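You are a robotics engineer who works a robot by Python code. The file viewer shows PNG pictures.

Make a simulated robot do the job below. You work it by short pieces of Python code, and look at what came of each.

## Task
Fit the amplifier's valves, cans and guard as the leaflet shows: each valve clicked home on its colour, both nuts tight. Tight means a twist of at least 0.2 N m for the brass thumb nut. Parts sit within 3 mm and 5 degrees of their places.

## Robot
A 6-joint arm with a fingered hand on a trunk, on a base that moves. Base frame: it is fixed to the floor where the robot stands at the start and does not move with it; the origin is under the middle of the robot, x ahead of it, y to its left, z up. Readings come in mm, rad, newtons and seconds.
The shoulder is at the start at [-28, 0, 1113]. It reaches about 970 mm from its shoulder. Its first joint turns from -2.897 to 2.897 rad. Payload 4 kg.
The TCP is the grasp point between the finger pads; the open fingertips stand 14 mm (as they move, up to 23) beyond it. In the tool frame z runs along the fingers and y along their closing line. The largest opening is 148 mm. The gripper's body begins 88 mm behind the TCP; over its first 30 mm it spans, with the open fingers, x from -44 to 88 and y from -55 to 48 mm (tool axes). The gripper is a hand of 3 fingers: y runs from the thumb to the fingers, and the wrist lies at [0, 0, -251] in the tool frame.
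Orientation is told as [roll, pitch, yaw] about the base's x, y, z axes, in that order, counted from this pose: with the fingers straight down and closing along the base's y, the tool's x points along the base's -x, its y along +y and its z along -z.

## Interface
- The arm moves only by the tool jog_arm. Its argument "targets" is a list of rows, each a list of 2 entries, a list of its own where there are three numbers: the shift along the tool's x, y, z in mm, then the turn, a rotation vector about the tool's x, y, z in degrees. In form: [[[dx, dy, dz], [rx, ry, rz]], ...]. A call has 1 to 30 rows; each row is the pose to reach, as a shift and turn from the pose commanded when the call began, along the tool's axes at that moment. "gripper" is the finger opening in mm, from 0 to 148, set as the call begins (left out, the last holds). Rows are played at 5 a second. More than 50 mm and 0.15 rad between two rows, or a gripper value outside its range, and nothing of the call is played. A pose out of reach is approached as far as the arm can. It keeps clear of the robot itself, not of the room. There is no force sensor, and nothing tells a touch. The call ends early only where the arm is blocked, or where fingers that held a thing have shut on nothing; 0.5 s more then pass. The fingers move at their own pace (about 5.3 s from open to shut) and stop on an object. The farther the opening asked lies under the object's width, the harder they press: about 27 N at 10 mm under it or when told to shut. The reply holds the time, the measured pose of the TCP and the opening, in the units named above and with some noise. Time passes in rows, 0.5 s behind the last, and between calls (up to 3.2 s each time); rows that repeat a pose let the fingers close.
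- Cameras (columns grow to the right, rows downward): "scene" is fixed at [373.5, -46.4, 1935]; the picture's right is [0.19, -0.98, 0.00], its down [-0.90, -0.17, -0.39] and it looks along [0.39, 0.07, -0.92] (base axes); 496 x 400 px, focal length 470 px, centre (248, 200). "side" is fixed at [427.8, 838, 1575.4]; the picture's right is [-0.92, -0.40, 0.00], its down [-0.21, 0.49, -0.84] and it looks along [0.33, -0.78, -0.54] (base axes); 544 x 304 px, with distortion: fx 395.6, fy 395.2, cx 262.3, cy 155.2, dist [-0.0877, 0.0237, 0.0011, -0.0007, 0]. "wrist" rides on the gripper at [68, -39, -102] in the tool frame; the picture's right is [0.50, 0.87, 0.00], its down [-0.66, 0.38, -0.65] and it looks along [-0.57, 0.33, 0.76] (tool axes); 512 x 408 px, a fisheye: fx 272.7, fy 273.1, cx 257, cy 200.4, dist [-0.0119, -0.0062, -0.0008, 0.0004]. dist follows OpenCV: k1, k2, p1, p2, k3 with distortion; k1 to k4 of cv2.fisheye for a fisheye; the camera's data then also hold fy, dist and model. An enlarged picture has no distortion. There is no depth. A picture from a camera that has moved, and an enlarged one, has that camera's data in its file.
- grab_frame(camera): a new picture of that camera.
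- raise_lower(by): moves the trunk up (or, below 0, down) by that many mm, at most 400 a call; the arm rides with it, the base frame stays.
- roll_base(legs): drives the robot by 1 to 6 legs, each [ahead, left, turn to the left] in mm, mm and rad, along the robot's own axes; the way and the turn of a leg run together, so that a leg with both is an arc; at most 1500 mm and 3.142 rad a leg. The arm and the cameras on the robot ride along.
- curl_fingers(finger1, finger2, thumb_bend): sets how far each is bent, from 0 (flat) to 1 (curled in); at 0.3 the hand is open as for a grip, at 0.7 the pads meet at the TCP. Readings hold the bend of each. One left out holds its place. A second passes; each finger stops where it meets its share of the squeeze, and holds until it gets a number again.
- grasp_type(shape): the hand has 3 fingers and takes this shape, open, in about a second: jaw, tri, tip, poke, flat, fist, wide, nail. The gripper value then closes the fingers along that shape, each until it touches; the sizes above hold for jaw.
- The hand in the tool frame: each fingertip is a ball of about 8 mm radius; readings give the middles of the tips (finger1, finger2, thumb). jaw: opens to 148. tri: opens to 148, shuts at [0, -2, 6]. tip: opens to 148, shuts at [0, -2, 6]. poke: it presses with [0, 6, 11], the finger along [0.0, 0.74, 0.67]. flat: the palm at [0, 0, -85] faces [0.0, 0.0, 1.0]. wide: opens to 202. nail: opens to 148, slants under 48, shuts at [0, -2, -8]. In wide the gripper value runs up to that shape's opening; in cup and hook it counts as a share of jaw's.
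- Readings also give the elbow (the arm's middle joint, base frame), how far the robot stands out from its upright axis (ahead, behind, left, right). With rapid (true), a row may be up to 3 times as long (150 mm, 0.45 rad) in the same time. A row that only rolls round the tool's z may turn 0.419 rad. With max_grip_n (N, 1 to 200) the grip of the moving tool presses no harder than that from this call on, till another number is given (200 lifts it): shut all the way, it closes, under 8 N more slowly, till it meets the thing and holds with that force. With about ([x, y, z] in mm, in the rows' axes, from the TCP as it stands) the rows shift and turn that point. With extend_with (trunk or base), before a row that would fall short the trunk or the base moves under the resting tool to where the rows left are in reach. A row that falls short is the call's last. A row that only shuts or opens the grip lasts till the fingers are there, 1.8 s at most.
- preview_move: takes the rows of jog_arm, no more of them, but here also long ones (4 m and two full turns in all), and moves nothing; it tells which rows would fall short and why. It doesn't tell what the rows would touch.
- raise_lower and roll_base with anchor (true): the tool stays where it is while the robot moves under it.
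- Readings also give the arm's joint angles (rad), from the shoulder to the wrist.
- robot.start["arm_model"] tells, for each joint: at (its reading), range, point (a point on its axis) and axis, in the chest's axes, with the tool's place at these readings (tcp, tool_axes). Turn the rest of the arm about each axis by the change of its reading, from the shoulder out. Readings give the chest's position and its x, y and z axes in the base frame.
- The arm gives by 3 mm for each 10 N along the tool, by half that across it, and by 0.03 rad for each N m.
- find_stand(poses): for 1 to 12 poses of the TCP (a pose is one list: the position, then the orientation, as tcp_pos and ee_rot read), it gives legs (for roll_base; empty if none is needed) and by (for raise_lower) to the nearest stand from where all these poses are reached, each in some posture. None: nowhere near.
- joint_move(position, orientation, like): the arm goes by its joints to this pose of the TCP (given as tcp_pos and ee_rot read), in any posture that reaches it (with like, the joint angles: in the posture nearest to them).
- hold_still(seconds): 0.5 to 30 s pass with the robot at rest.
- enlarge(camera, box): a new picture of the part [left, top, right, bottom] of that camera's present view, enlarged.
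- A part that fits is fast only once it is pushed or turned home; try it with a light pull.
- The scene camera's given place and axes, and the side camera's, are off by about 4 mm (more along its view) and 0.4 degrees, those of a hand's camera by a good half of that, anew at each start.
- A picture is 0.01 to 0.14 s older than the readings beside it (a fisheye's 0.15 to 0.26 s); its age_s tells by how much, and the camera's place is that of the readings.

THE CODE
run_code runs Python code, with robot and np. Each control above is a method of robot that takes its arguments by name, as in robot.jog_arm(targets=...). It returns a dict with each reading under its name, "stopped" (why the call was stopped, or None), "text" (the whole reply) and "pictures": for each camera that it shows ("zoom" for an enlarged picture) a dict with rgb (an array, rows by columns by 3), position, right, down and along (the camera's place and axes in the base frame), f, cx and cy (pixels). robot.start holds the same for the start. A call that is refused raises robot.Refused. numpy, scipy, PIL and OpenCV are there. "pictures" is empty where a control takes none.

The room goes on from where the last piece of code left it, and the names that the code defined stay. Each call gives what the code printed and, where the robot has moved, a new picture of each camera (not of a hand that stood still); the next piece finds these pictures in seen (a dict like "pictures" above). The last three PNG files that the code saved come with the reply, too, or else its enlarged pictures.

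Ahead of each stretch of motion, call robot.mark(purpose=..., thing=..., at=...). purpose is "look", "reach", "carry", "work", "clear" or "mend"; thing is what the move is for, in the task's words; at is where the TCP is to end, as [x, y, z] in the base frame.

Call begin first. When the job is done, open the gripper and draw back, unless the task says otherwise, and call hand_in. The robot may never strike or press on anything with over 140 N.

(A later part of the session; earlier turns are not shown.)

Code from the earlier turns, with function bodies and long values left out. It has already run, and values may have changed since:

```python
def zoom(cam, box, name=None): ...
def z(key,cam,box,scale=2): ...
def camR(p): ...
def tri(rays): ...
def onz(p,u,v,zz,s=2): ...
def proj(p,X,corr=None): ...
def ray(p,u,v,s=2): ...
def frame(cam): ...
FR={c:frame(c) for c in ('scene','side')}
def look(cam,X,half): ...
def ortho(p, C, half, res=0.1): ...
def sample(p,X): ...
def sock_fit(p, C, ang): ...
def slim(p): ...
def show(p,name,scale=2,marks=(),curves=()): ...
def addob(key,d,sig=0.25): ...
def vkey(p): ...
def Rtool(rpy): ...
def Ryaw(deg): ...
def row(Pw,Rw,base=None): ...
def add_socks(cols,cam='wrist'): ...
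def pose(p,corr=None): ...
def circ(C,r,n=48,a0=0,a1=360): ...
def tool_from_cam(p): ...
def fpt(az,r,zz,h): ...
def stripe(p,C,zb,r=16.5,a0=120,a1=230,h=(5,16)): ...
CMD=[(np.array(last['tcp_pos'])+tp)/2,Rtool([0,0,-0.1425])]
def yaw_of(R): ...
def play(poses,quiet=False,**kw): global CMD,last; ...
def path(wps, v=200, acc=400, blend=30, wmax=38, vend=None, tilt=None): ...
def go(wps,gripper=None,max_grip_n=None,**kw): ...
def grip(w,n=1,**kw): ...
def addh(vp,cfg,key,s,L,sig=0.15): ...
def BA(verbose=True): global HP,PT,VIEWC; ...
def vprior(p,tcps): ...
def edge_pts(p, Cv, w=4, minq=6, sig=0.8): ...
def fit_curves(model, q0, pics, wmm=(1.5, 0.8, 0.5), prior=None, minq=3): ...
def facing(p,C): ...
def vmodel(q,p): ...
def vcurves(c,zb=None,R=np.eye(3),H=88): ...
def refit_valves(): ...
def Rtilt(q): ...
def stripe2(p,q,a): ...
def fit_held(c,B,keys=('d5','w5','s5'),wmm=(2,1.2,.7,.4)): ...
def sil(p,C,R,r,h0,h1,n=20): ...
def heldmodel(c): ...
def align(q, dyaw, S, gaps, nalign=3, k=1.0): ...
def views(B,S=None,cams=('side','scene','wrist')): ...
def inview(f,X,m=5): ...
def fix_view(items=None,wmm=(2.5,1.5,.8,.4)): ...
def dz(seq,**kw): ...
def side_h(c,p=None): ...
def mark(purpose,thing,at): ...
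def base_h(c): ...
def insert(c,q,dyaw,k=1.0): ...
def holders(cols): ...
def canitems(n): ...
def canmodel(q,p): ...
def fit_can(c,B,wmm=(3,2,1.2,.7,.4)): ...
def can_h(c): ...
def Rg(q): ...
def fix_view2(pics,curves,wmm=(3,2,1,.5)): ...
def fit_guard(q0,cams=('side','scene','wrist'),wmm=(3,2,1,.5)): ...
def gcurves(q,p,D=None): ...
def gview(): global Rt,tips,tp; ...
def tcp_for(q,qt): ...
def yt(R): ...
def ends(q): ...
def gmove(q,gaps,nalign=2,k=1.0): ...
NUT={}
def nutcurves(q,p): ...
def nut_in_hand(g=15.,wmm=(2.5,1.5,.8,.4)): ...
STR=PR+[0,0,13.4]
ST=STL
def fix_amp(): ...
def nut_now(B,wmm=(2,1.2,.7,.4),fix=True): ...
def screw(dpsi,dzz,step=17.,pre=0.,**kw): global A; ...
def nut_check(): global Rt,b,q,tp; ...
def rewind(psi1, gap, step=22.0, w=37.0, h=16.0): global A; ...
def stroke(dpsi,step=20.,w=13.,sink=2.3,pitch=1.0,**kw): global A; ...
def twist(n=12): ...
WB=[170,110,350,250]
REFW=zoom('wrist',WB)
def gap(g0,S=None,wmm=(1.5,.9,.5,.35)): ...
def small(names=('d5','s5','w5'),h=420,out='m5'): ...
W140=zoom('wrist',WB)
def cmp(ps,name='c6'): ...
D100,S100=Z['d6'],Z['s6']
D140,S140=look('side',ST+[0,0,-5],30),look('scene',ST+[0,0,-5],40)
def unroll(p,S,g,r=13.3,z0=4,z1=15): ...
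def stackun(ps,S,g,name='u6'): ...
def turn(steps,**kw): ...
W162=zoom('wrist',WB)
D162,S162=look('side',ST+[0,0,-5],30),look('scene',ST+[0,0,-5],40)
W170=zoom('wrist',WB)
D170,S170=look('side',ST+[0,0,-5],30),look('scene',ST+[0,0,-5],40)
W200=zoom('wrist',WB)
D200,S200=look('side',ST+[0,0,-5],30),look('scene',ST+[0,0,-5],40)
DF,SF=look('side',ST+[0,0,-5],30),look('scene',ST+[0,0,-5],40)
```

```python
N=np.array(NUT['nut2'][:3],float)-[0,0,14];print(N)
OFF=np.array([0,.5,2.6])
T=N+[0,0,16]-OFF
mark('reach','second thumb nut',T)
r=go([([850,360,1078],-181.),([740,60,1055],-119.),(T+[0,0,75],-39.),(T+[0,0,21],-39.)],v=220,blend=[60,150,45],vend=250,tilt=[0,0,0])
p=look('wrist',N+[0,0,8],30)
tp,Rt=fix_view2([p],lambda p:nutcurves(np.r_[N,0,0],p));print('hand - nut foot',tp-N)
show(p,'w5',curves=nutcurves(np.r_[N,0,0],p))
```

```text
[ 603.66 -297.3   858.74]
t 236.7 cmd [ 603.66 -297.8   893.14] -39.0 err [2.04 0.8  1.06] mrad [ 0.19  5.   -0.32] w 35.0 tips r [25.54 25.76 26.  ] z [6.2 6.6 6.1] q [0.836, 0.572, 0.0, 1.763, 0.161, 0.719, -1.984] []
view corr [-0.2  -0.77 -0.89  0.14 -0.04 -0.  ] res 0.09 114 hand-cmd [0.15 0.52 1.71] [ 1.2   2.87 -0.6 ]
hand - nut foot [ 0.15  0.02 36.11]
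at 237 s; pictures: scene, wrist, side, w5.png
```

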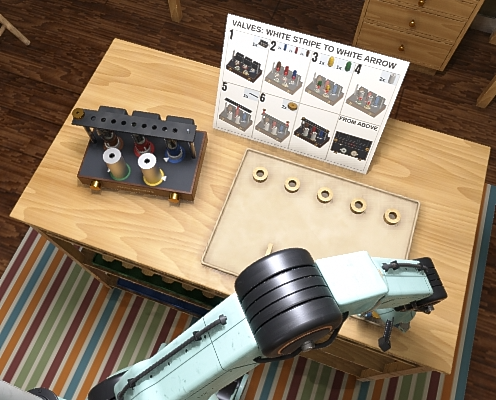

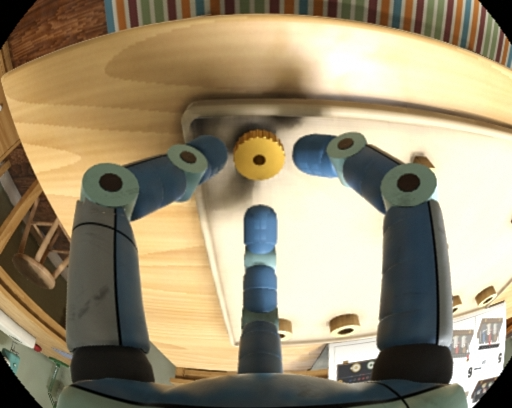

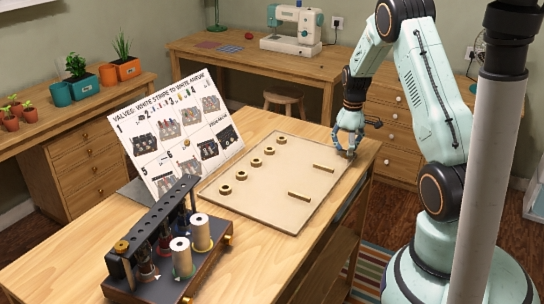

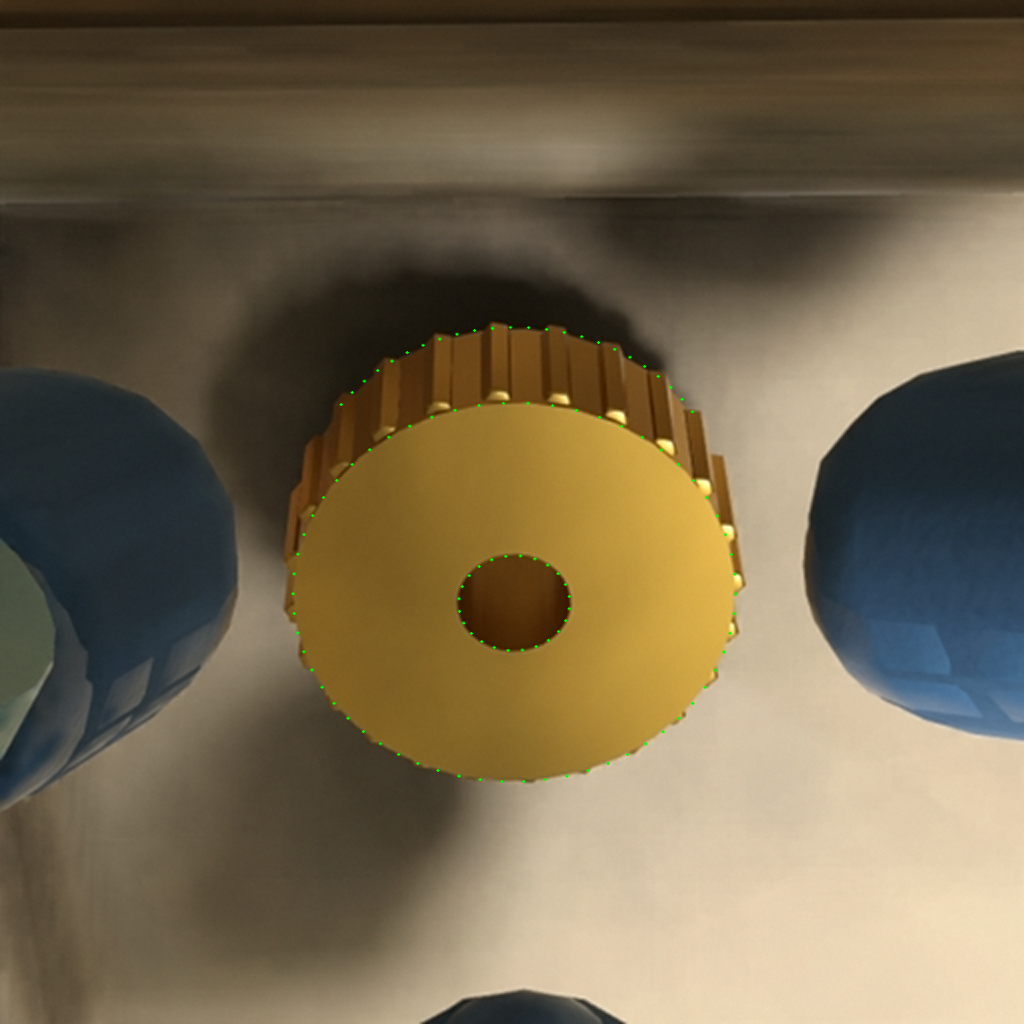

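```python
r=dz([-3,-9,-15,-18.7,-20.1],gripper=32.)
p=look('wrist',N+[0,0,8],30)
tp,Rt=fix_view2([p],lambda p:nutcurves(np.r_[N,0,0],p));print('hand - nut foot',tp-N)
if np.linalg.norm((tp-N)[:2])<1.5 and abs((tp-N)[2]-16)<1.3:
    r=grip(13,n=2)
    b,ax=nut_in_hand(14.)
```

```text
t 238.0 cmd [ 603.66 -297.8   873.04] -39.0 err [-0.86 -0.4   0.36] mrad [ 1.74  3.74 -0.32] w 32.4 tips r [24.1 24.  24. ] z [5.5 6.5 6.4] q [0.833, 0.611, 0.0, 1.765, 0.168, 0.679, -1.99] []
view corr [ 0.27  0.76 -1.37 -0.1   0.15  0.08] res 0.07 114 hand-cmd [-0.71  0.19  2.76] [ 2.21  3.23 -3.6 ]
hand - nut foot [-0.71 -0.31 17.06]
t 239.5 cmd [ 603.66 -297.8   873.04] -39.0 err [-0.96 -0.4   0.26] mrad [ 0.19  5.   -0.32] w 20.2 tips r [17.24 18.92 14.6 ] z [5.9 5.1 5. ] q [0.833, 0.611, 0.0, 1.766, 0.168, 0.677, -1.99] []
nut foot in tool [-0.    2.33 14.52] axis [-1.75 10.84] 0.07 92
at 240 s; pictures: scene, wrist, side, w5.png
```

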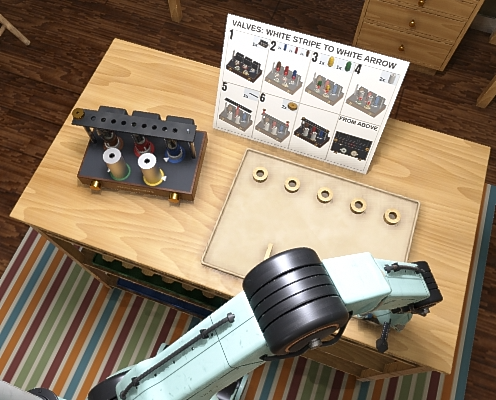

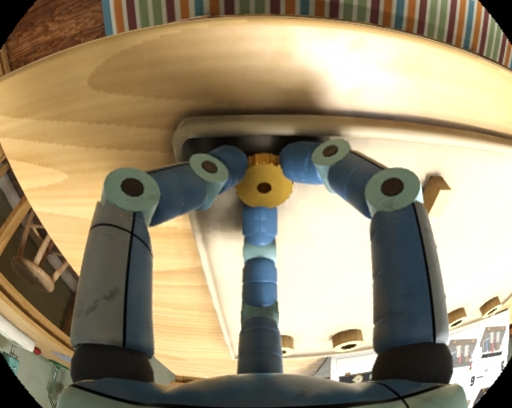

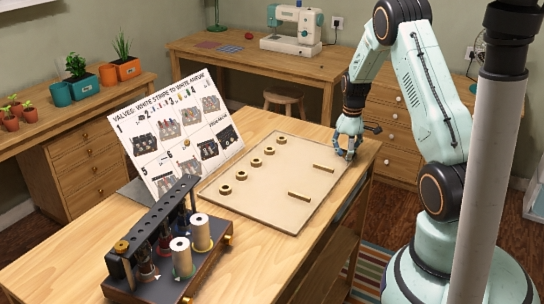

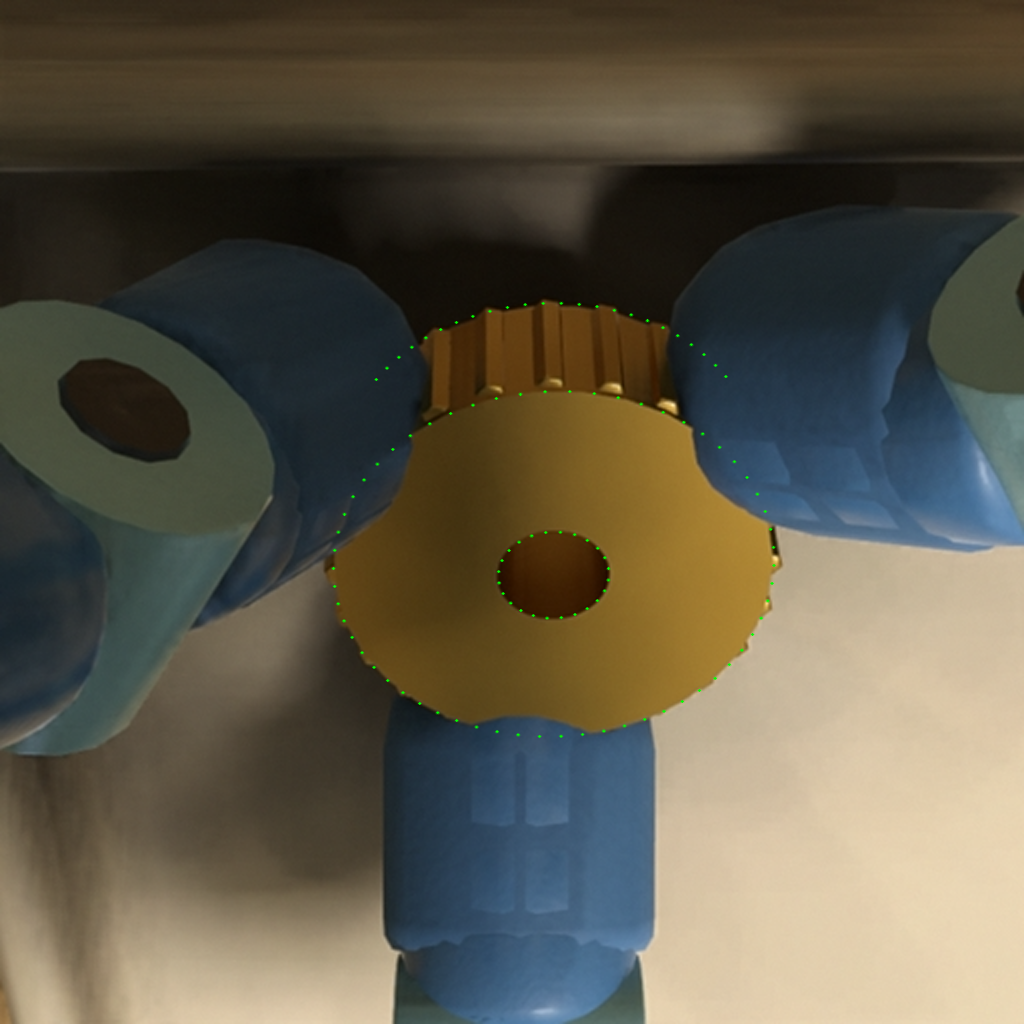

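```python
from scipy.optimize import least_squares
fs,fd=seen['scene'],seen['side']
for a,c in (((228,13),(104,118)),((213,128),(143,193))):
    f_=lambda X:np.r_[proj(FR['scene'],X)-a,proj(FR['side'],X)-c]
    s=least_squares(f_,[1000,100,1000]);print(s.x,s.fun,'dist from stud',np.linalg.norm((s.x-STR)[:2]))
```

```text
[1166.05  156.81 1110.79] [-0.03 -0.23  0.21  0.18] dist from stud 277.6441622079818
[1027.4   176.66  893.03] [ -0.2  -13.7   12.06   7.96] dist from stud 137.60400917350458
at 240 s; pictures: none, as the robot has not moved
```

```python
ST=STR.copy();OFF=np.array([.9,.6,.6])
T=ST+[0,0,7]-OFF-Ryaw(78)@b
mark('carry','second thumb nut',T-[0,0,11])
P0=CMD[0].copy()
r=go([(P0+[0,0,70],-39.),([760,-30,1070],25.),(T+[0,0,32],78.),(T,78.)],v=200,acc=300,blend=[40,120,22],vend=200,tilt=[0,0,0])
tp,Rt=fix_amp();b,ax=nut_in_hand(b[2]);print('by wrist',tp+Rt@b-ST);q=nut_now(tp+Rt@b,fix=False)
```

```text
t 244.3 cmd [ 892.1   191.45 1048.8 ] 78.0 err [ 0.2  -0.55 -1.  ] mrad [ 2.79  3.5  -0.35] w 20.8 tips r [18.21 18.17 14.6 ] z [4.4 5.3 5. ] q [-0.267, 0.487, 0.0, 1.33, -0.038, 1.19, -2.794] []
view corr [-1.14  0.4  -0.77 -0.13  5.08  1.34] res 0.05 677 hand-cmd [0.45 0.62 0.65] [2.37 9.27 0.8 ]
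nut foot in tool [-0.17  2.35 14.53] axis [ -4.26 -11.82] 0.06 93
by wrist [-0.57  0.22  7.07]
nut foot - stud top [-0.96  0.11  6.8 ] tilt [ 8.37 26.16] 0.11 224
at 244 s; pictures: scene, wrist, side, d5.png, s5.png, w5.png
```

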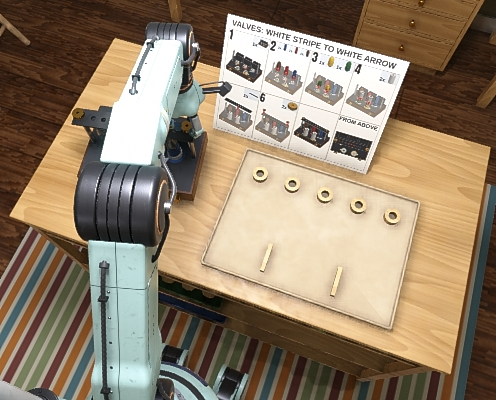

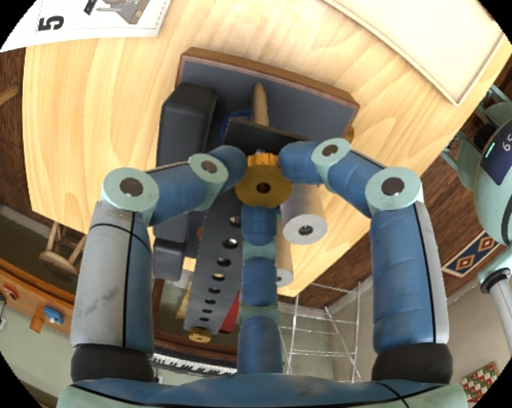

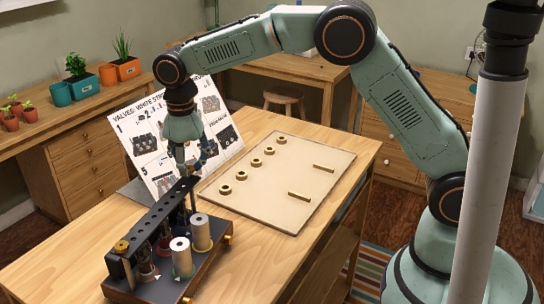

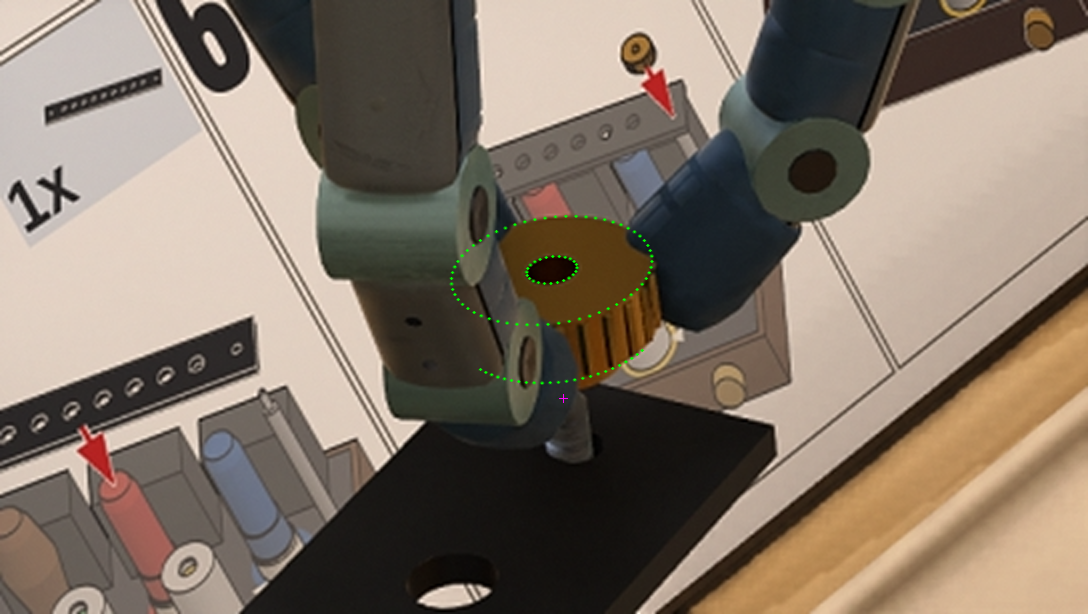

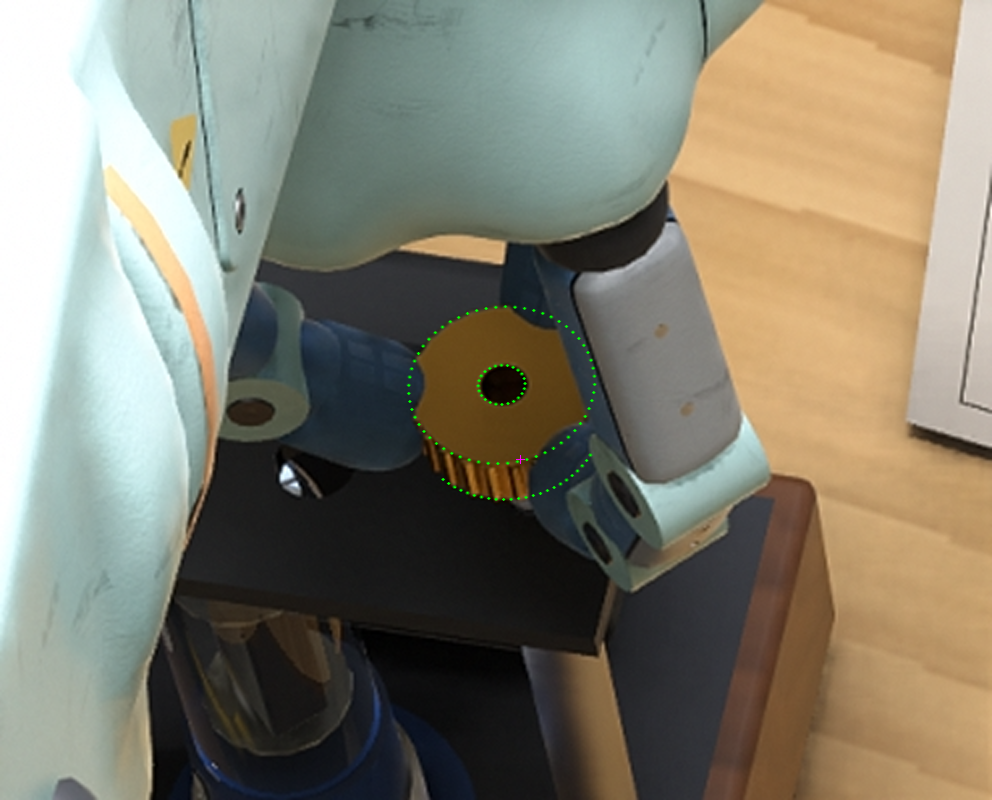

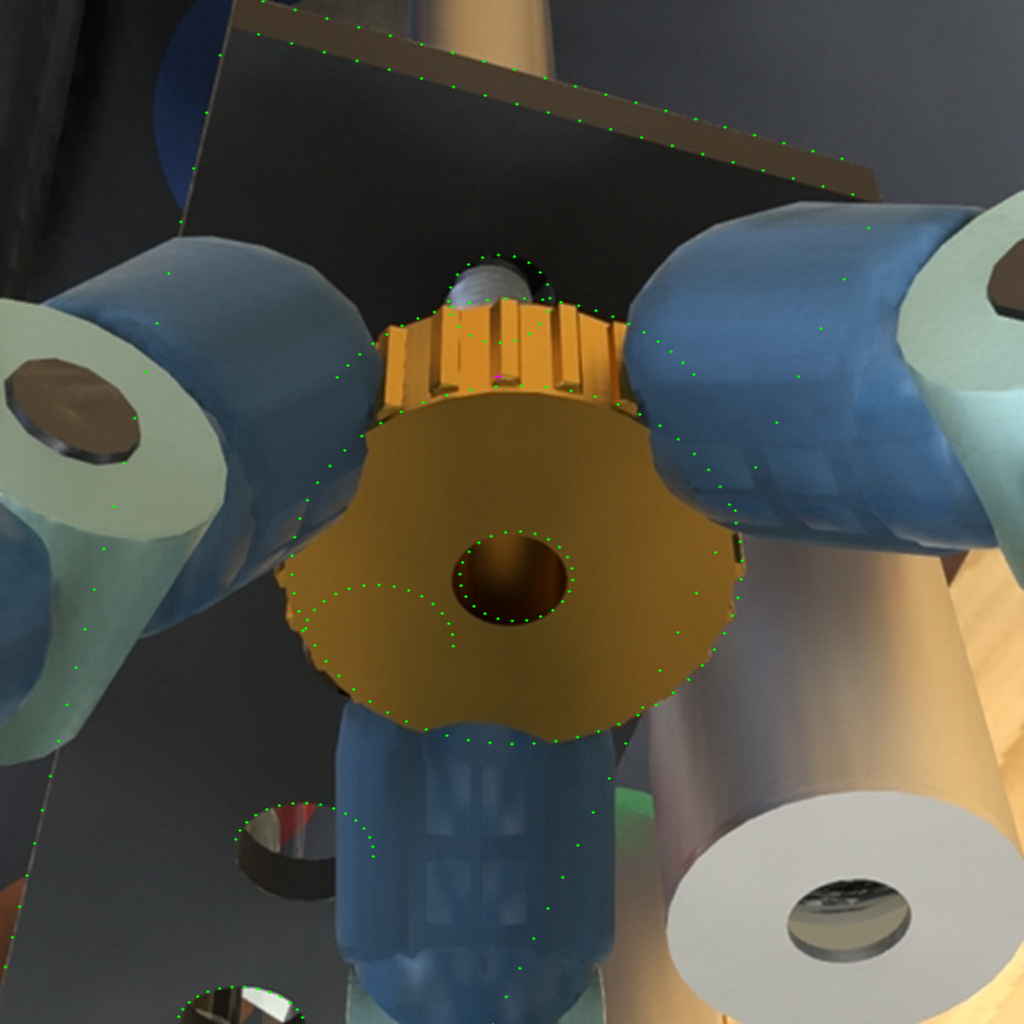

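```python
P0=CMD[0].copy();d=np.array([.85,-.15,0])
r=play([(P0+d*a+[0,0,z],CMD[1]) for a,z in ((.6,-1.2),(1,-3.2),(1,-5.2),(1,-7),(1,-8.4),(1,-9.4))])
tp,Rt=fix_amp();b,ax=nut_in_hand(b[2]);print('by wrist',tp+Rt@b-ST);q=nut_now(tp+Rt@b,fix=False);small()
```

```text
t 246.0 cmd [ 892.95  191.3  1039.4 ] 78.0 err [ 0.55  0.9  -0.5 ] mrad [ 2.79  3.5  -0.35] w 20.8 tips r [18.21 18.17 14.6 ] z [4.4 5.3 5. ] q [-0.265, 0.496, 0.0, 1.34, -0.037, 1.169, -2.794] []
view corr [-0.91 -0.9   0.55 -1.34  3.12  2.09] res 0.05 660 hand-cmd [ 0.27  0.68 -0.1 ] [ 2.93  7.78 -0.13]
nut foot in tool [-0.25  2.28 14.5 ] axis [  0.3  -13.31] 0.05 90
by wrist [ 0.21  0.2  -3.05]
nut foot - stud top [ 0.02 -0.31 -2.56] tilt [ 8.47 21.06] 0.07 237
at 251 s; pictures: scene, wrist, side, m5.png
```

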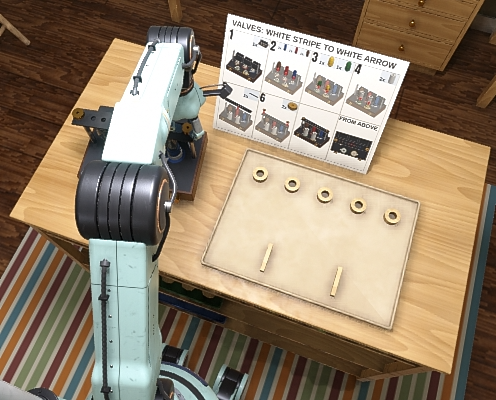

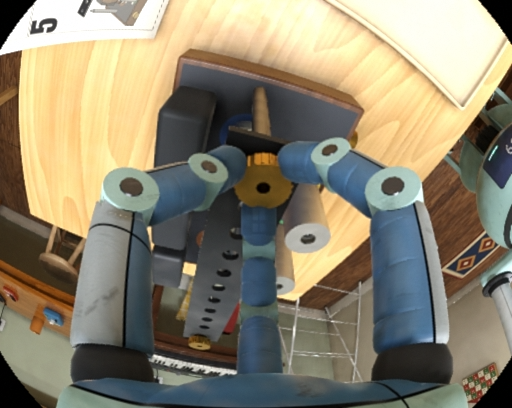

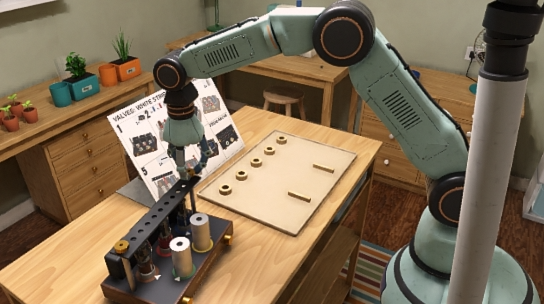

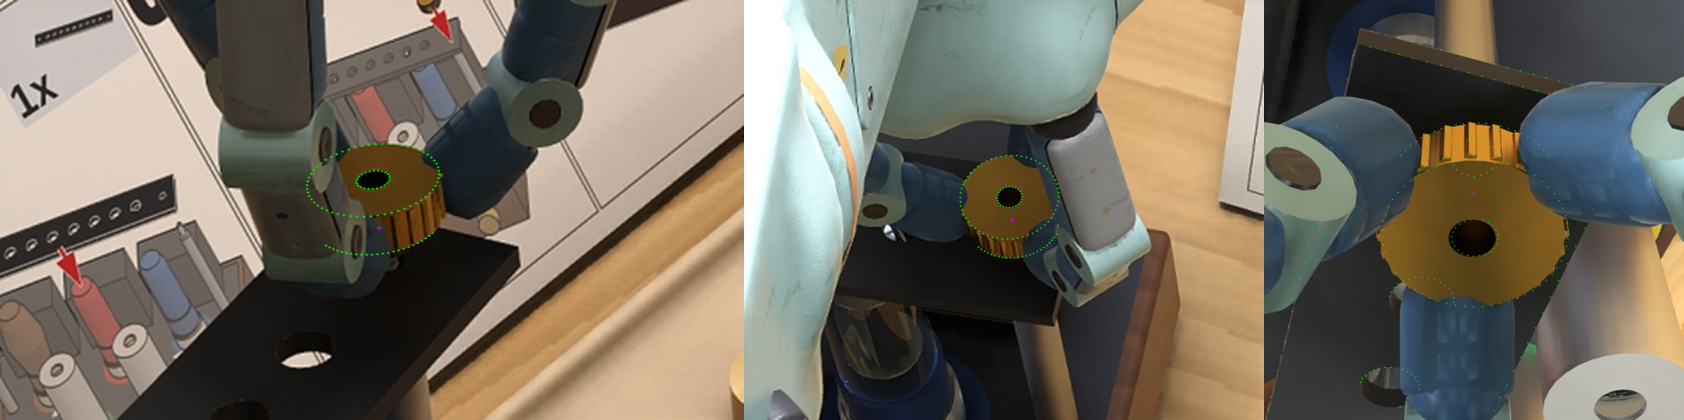

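```python
bn=np.array([-.2,2.3,14.5]);A=CMD[0]+CMD[1]@bn;PSI=[78.];print(A-ST)
mark('work','second thumb nut',CMD[0]-[0,0,6])
r=screw(-324.,-1.2,pre=-2.9)
g=gap(-5.3)
```

```text
[ 0.02 -0.56 -2.98]
t 255.3 cmd [ 892.92  192.73 1035.3 ] 114.0 err [0.18 1.47 2.1 ] mrad [1.52 3.96 1.33] w 21.1 tips r [18.21 18.17 14.6 ] z [4.4 5.3 5. ] q [-0.271, 0.499, 0.0, 1.344, -0.042, 1.164, 2.862] []
psi -246.0 aim gap -6.58 tips sideways [-0.69  0.33 -0.1 ]
nut foot - stud top [ 0.06 -0.02 -5.4 ] tilt [3.23 7.97] 0.08 172
at 257 s; pictures: scene, wrist, side, m5.png
```

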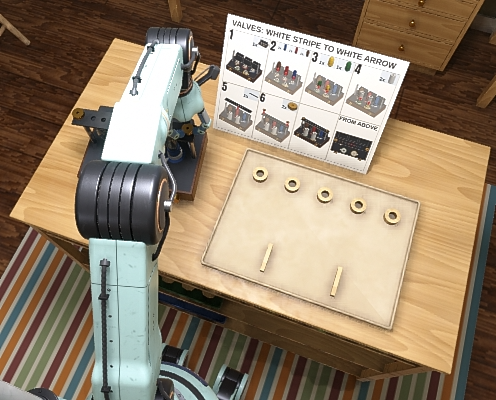

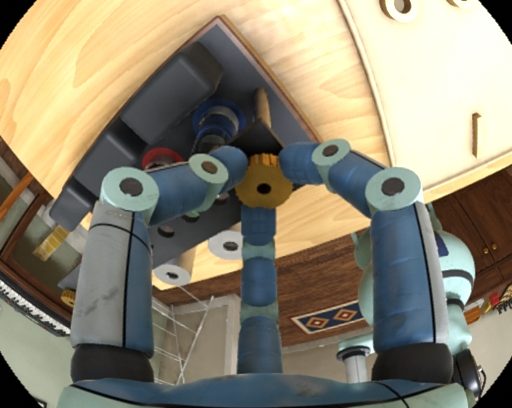

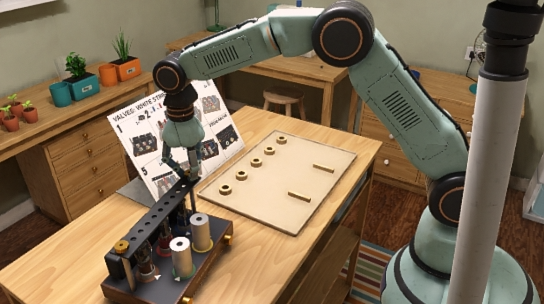

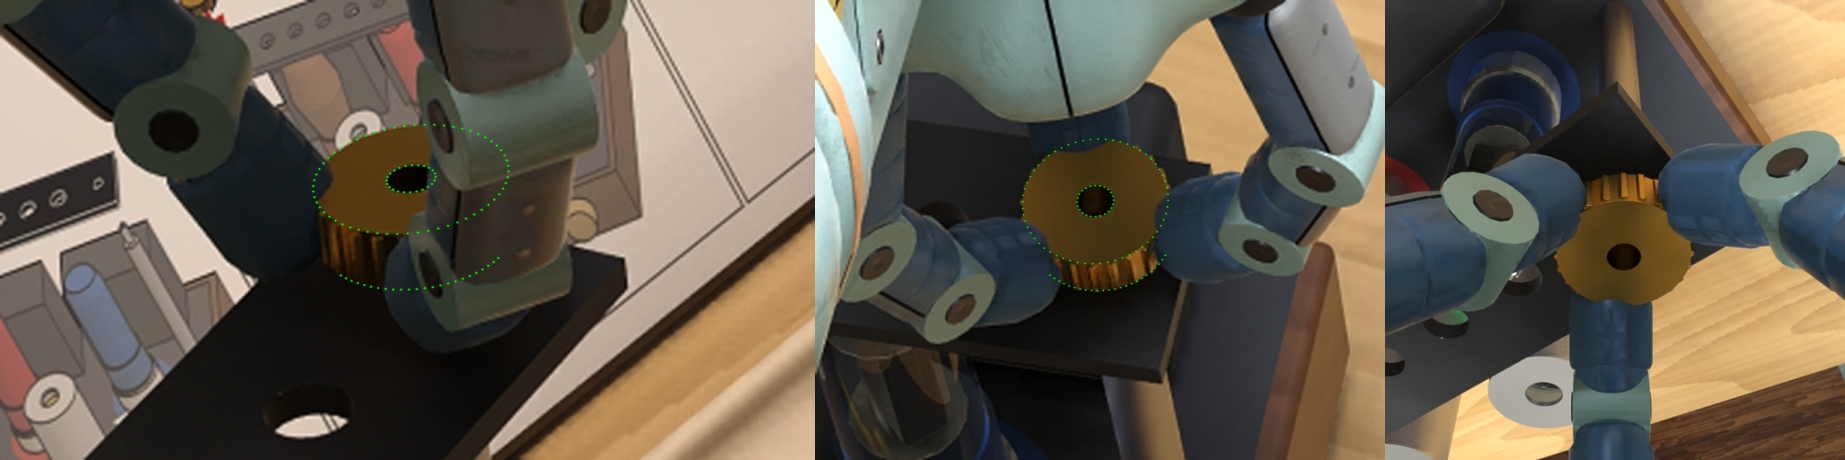

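```python
def rewind(psi1,gap,step=22.,w=37.,h=16.):
    global A
    A=np.r_[A[:2],ST[2]+gap+h-bn[2]-.5];dpsi=psi1-PSI[0]
    d0=CMD[0]-(A-Ryaw(PSI[0])@bn)
    n=max(2,int(np.ceil(abs(dpsi)/step))+1);ww=np.ones(n);ww[0]=ww[-1]=.5;s=np.r_[0,0,0,np.cumsum(ww)/ww.sum()]
    zz=np.minimum(1,np.arange(1,len(s)+1)/3.);xy=np.clip(np.arange(len(s))/3.,0,1)
    ps=[(A+d0*[1-x,1-x,1-z]-Ryaw(PSI[0]+dpsi*a)@bn,Ryaw(PSI[0]+dpsi*a)) for a,z,x in zip(s,zz,xy)]
    r=play(ps,gripper=w);PSI[0]=psi1;return r
bn=np.array([-.45,.4,13.7]);A[:2]=ST[:2]+[-.25,-.6]
r=rewind(78.,-5.4)
g=gap(-5.4)
if abs(g+5.4)<.4:
    r=stroke(-324.,sink=2.5)
    g=gap(-6.3)
```

```text
t 262.6 cmd [ 890.77  191.41 1037.97] 78.0 err [-0.27  0.79  0.43] mrad [-0.77  1.18  5.64] w 38.9 tips r [26.59 26.   26.32] z [5.3 6.7 6.1] q [-0.269, 0.49, 0.0, 1.354, -0.042, 1.161, -2.8] []
nut foot - stud top [ 0.16 -0.01 -5.41] tilt [4.19 0.57] 0.07 198
t 268.0 cmd [ 891.02  191.69 1034.57] 114.0 err [-0.32  0.51  1.23] mrad [ 3.96 -1.53 -2.68] w 25.8 tips r [17.   17.89 16.51] z [3.8 3.9 4.6] q [-0.267, 0.49, 0.0, 1.363, -0.038, 1.147, 2.864] []
psi -246.0 aim gap -6.5 tips sideways [ 0.82  1.07 -0.5 ]
nut foot - stud top [ 0.01 -0.06 -6.32] tilt [ 1.06 10.74] 0.09 164
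at 269 s; pictures: scene, wrist, side, m5.png
```

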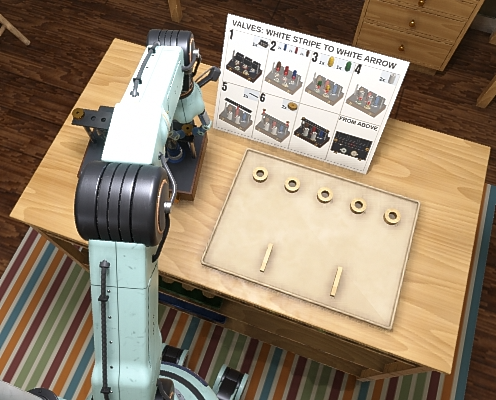

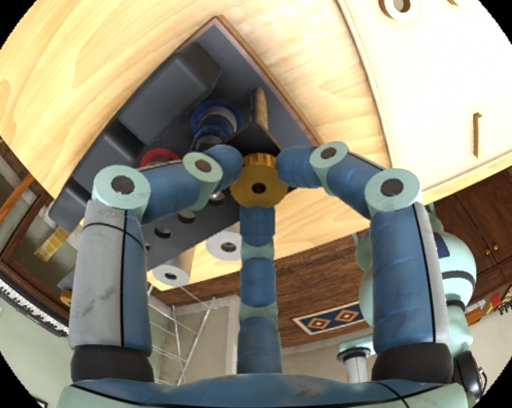

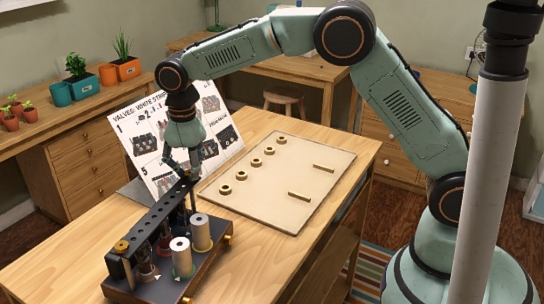

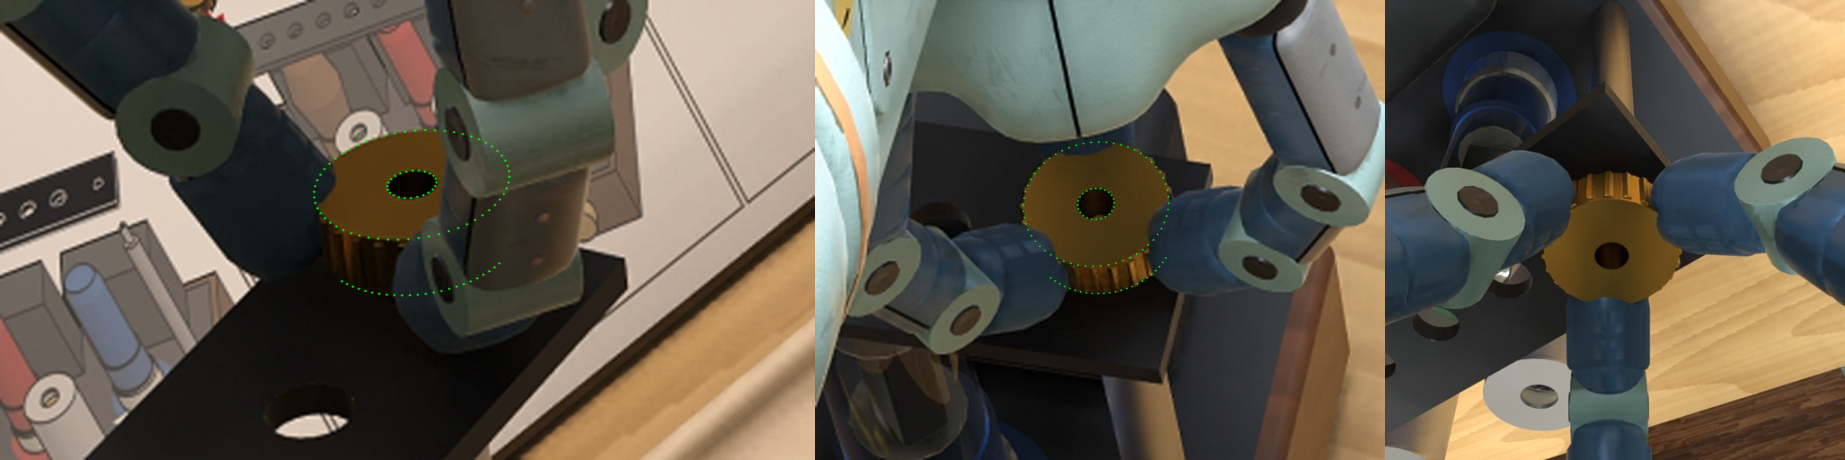

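```python
r=rewind(78.,-6.3)
r=stroke(-324.,sink=2.5)
g=gap(-7.2)
if abs(g+7.2)<.3:
    r=rewind(78.,-7.2,h=16.1)
    r=stroke(-324.,sink=2.3)
    g=gap(-8.1)
```

```text
t 275.0 cmd [ 890.77  191.41 1037.07] 78.0 err [ 1.73  0.79 -0.17] mrad [-0.36  3.14  2.64] w 37.0 tips r [27.29 26.93 26.2 ] z [6.2 6.7 6.1] q [-0.269, 0.494, 0.0, 1.351, -0.042, 1.159, -2.796] []
t 280.2 cmd [ 891.02  191.69 1033.67] 114.0 err [0.98 1.71 0.63] mrad [ 2.74  1.22 -3.68] w 23.8 tips r [17.04 18.52 17.  ] z [4.3 4.3 4.7] q [-0.267, 0.496, 0.0, 1.356, -0.037, 1.15, 2.862] []
psi -246.0 aim gap -7.4 tips sideways [-1.15  0.53  0.3 ]
nut foot - stud top [ 0.05 -0.03 -7.21] tilt [2.48 5.44] 0.07 175
t 287.2 cmd [ 890.77  191.41 1036.27] 78.0 err [-0.97  1.89  1.13] mrad [1.6  2.73 3.64] w 36.8 tips r [26.33 26.24 25.5 ] z [5.6 6.3 5.9] q [-0.267, 0.492, 0.0, 1.356, -0.04, 1.157, -2.798] []
t 292.6 cmd [ 891.02  191.69 1033.07] 114.0 err [0.48 0.91 0.43] mrad [ 0.81 -1.83 -3.68] w 28.5 tips r [16.46 17.38 17.31] z [3.2 3.8 5.1] q [-0.267, 0.496, 0.0, 1.36, -0.04, 1.148, 2.866] []
psi -246.0 aim gap -8.0 tips sideways [0.31 0.1  0.5 ]
nut foot - stud top [ 0.14 -0.04 -8.16] tilt [2.44 1.18] 0.07 152
at 294 s; pictures: scene, wrist, side, m5.png
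```

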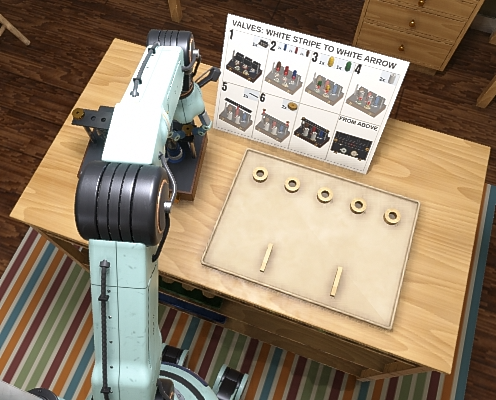

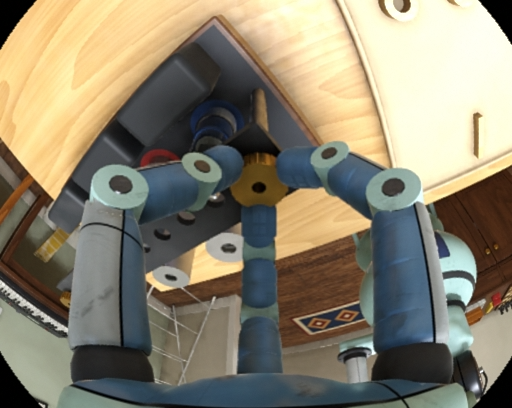

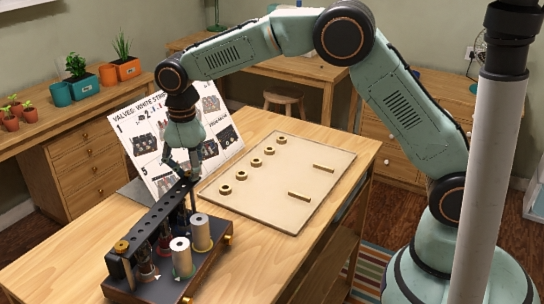

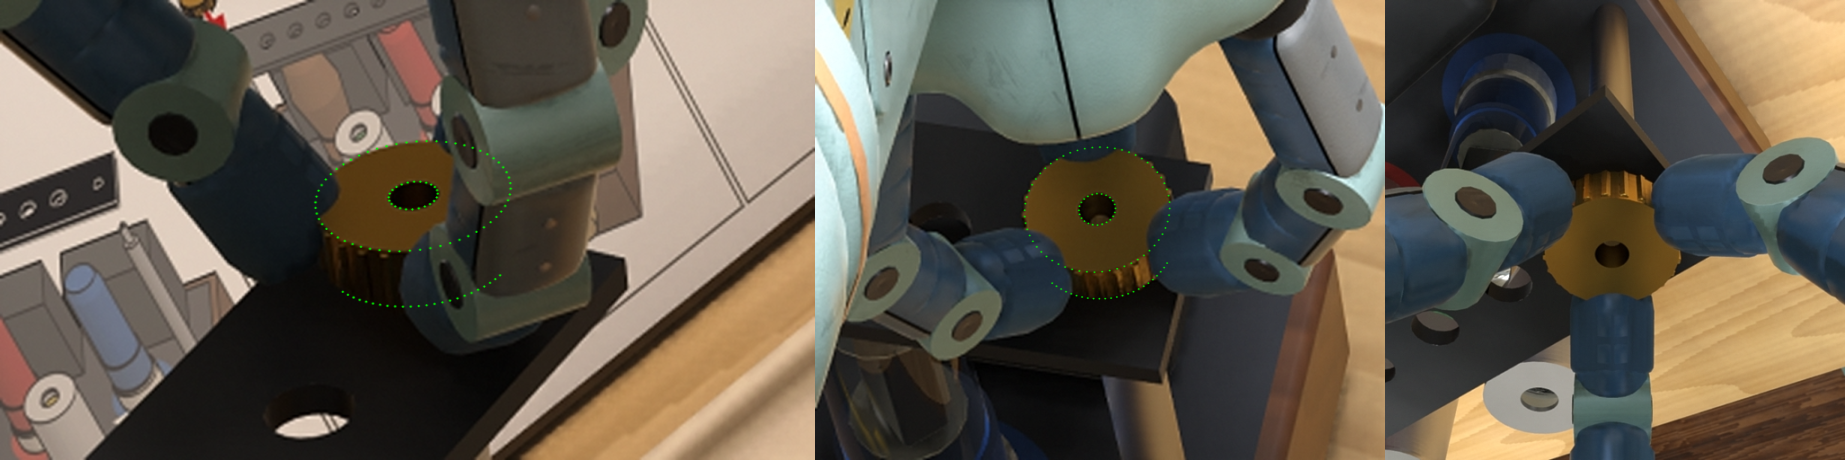

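```python
r=rewind(30.,-8.12,h=16.3)
r=stroke(-150.,w=0.,sink=2.2,step=18.)
g=gap(-8.5)
Wa=zoom('wrist',WB);Da,Sa=look('side',ST+[0,0,-5],30),look('scene',ST+[0,0,-5],40)
cmp([REFW,W170,Wa])
```

```text
t 298.2 cmd [ 890.28  191.37 1035.55] 30.0 err [-0.38 -0.07  0.05] mrad [ 1.87 -1.23  3.4 ] w 36.3 tips r [26.81 26.86 25.91] z [5.3 6.4 6. ] q [-0.267, 0.49, 0.0, 1.361, -0.04, 1.15, -1.958] []
t 302.3 cmd [ 890.35  192.53 1032.94] -120.0 err [-0.05 -0.13  1.26] mrad [-3.7   5.6   0.39] w 21.6 tips r [17.54 17.28 16.8 ] z [5.2 5.9 5. ] q [-0.271, 0.496, 0.0, 1.36, -0.045, 1.154, 0.667] []
psi -120.0 aim gap -8.14 tips sideways [ 0.38 -0.89  0.1 ]
nut foot - stud top [ 0.1  -0.02 -8.56] tilt [3.6  1.92] 0.09 158
at 302 s; pictures: scene, wrist, side, m5.png, c6.png
```

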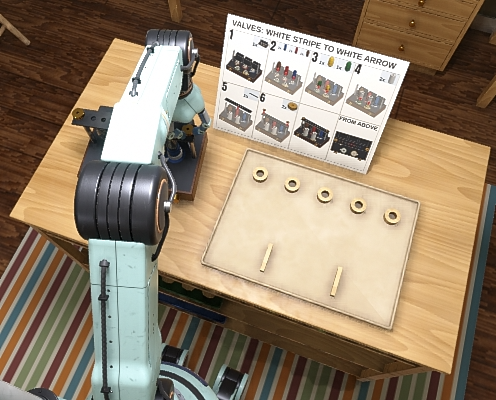

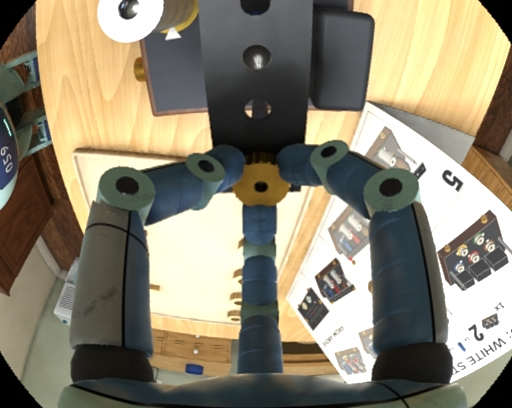

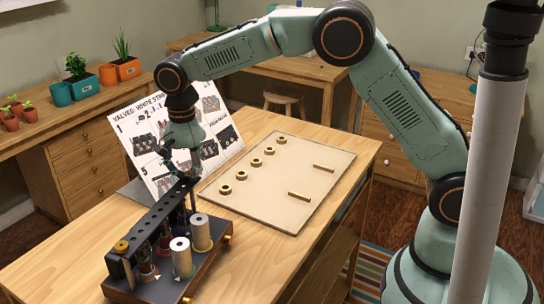

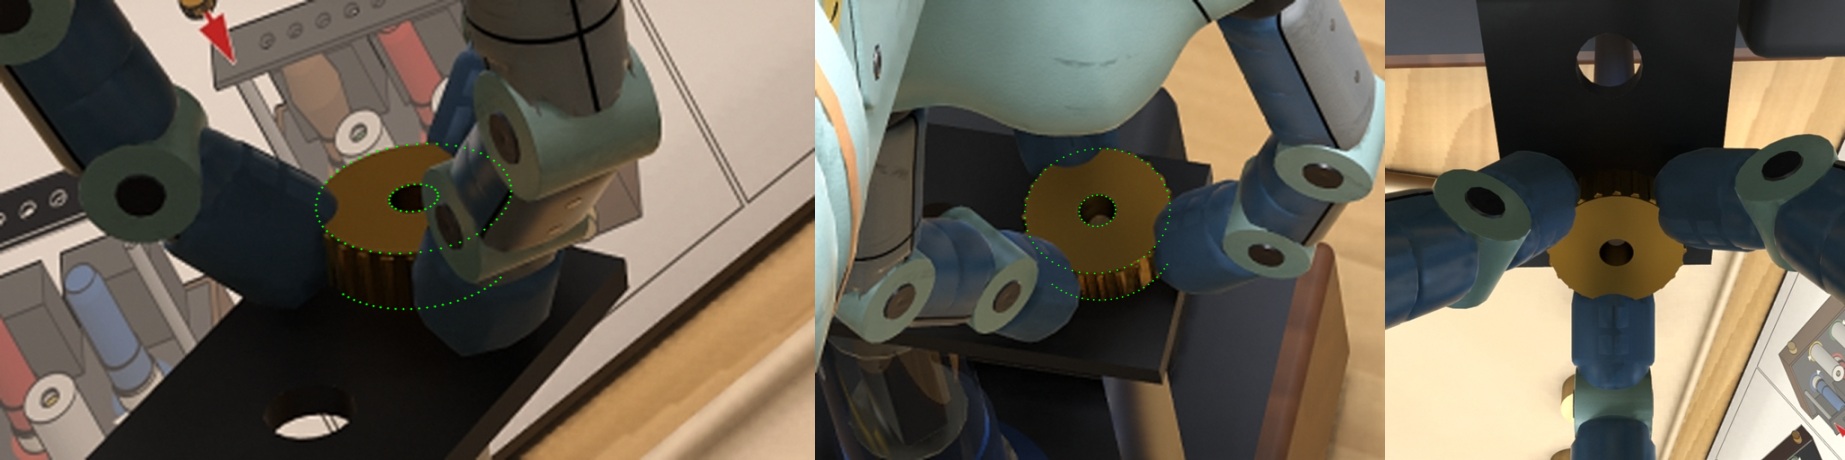

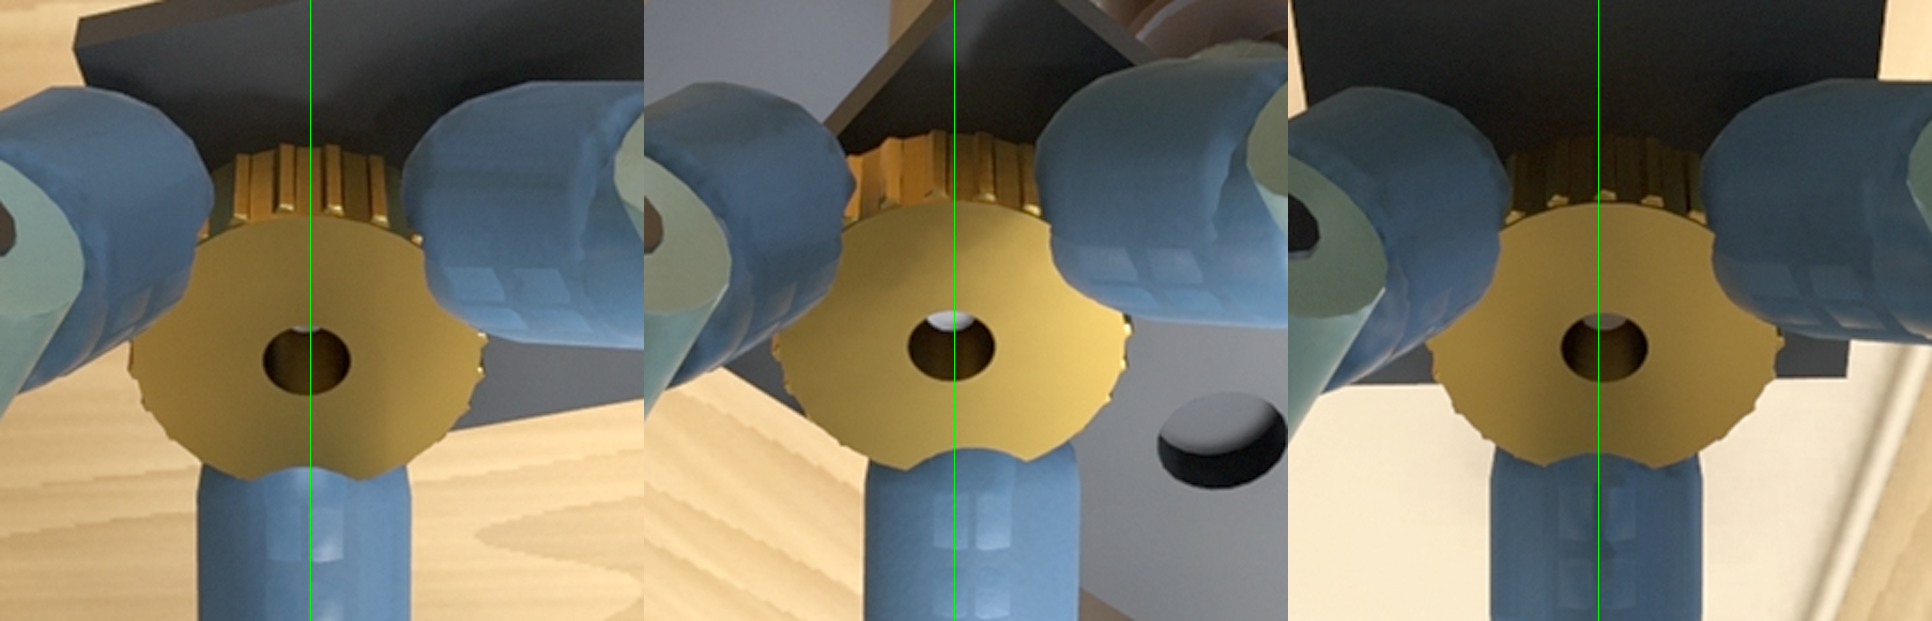

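```python
A[2]-=.5
r=turn(-np.array([4,8,10,10,9,6,3.5,1.5]))
Wb=zoom('wrist',WB);Db,Sb=look('side',ST+[0,0,-5],30),look('scene',ST+[0,0,-5],40)
cmp([W170,Wa,Wb]);stackun([Da,Db,Sa,Sb],ST,-8.55)
```

```text
t 304.2 cmd [ 890.86  192.4  1032.44] -172.0 err [-0.66  0.1   1.46] mrad [-3.25  1.56  3.97] w 21.2 tips r [16.86 16.73 16.8 ] z [4.9 5.  5. ] q [-0.271, 0.496, 0.0, 1.361, -0.044, 1.15, 1.569] []
psi -172.0 tips sideways [-2.26 -1.46  0.1 ] bend [0.65, 0.66, 0.64]
at 304 s; pictures: scene, wrist, side, c6.png, u6.png
```

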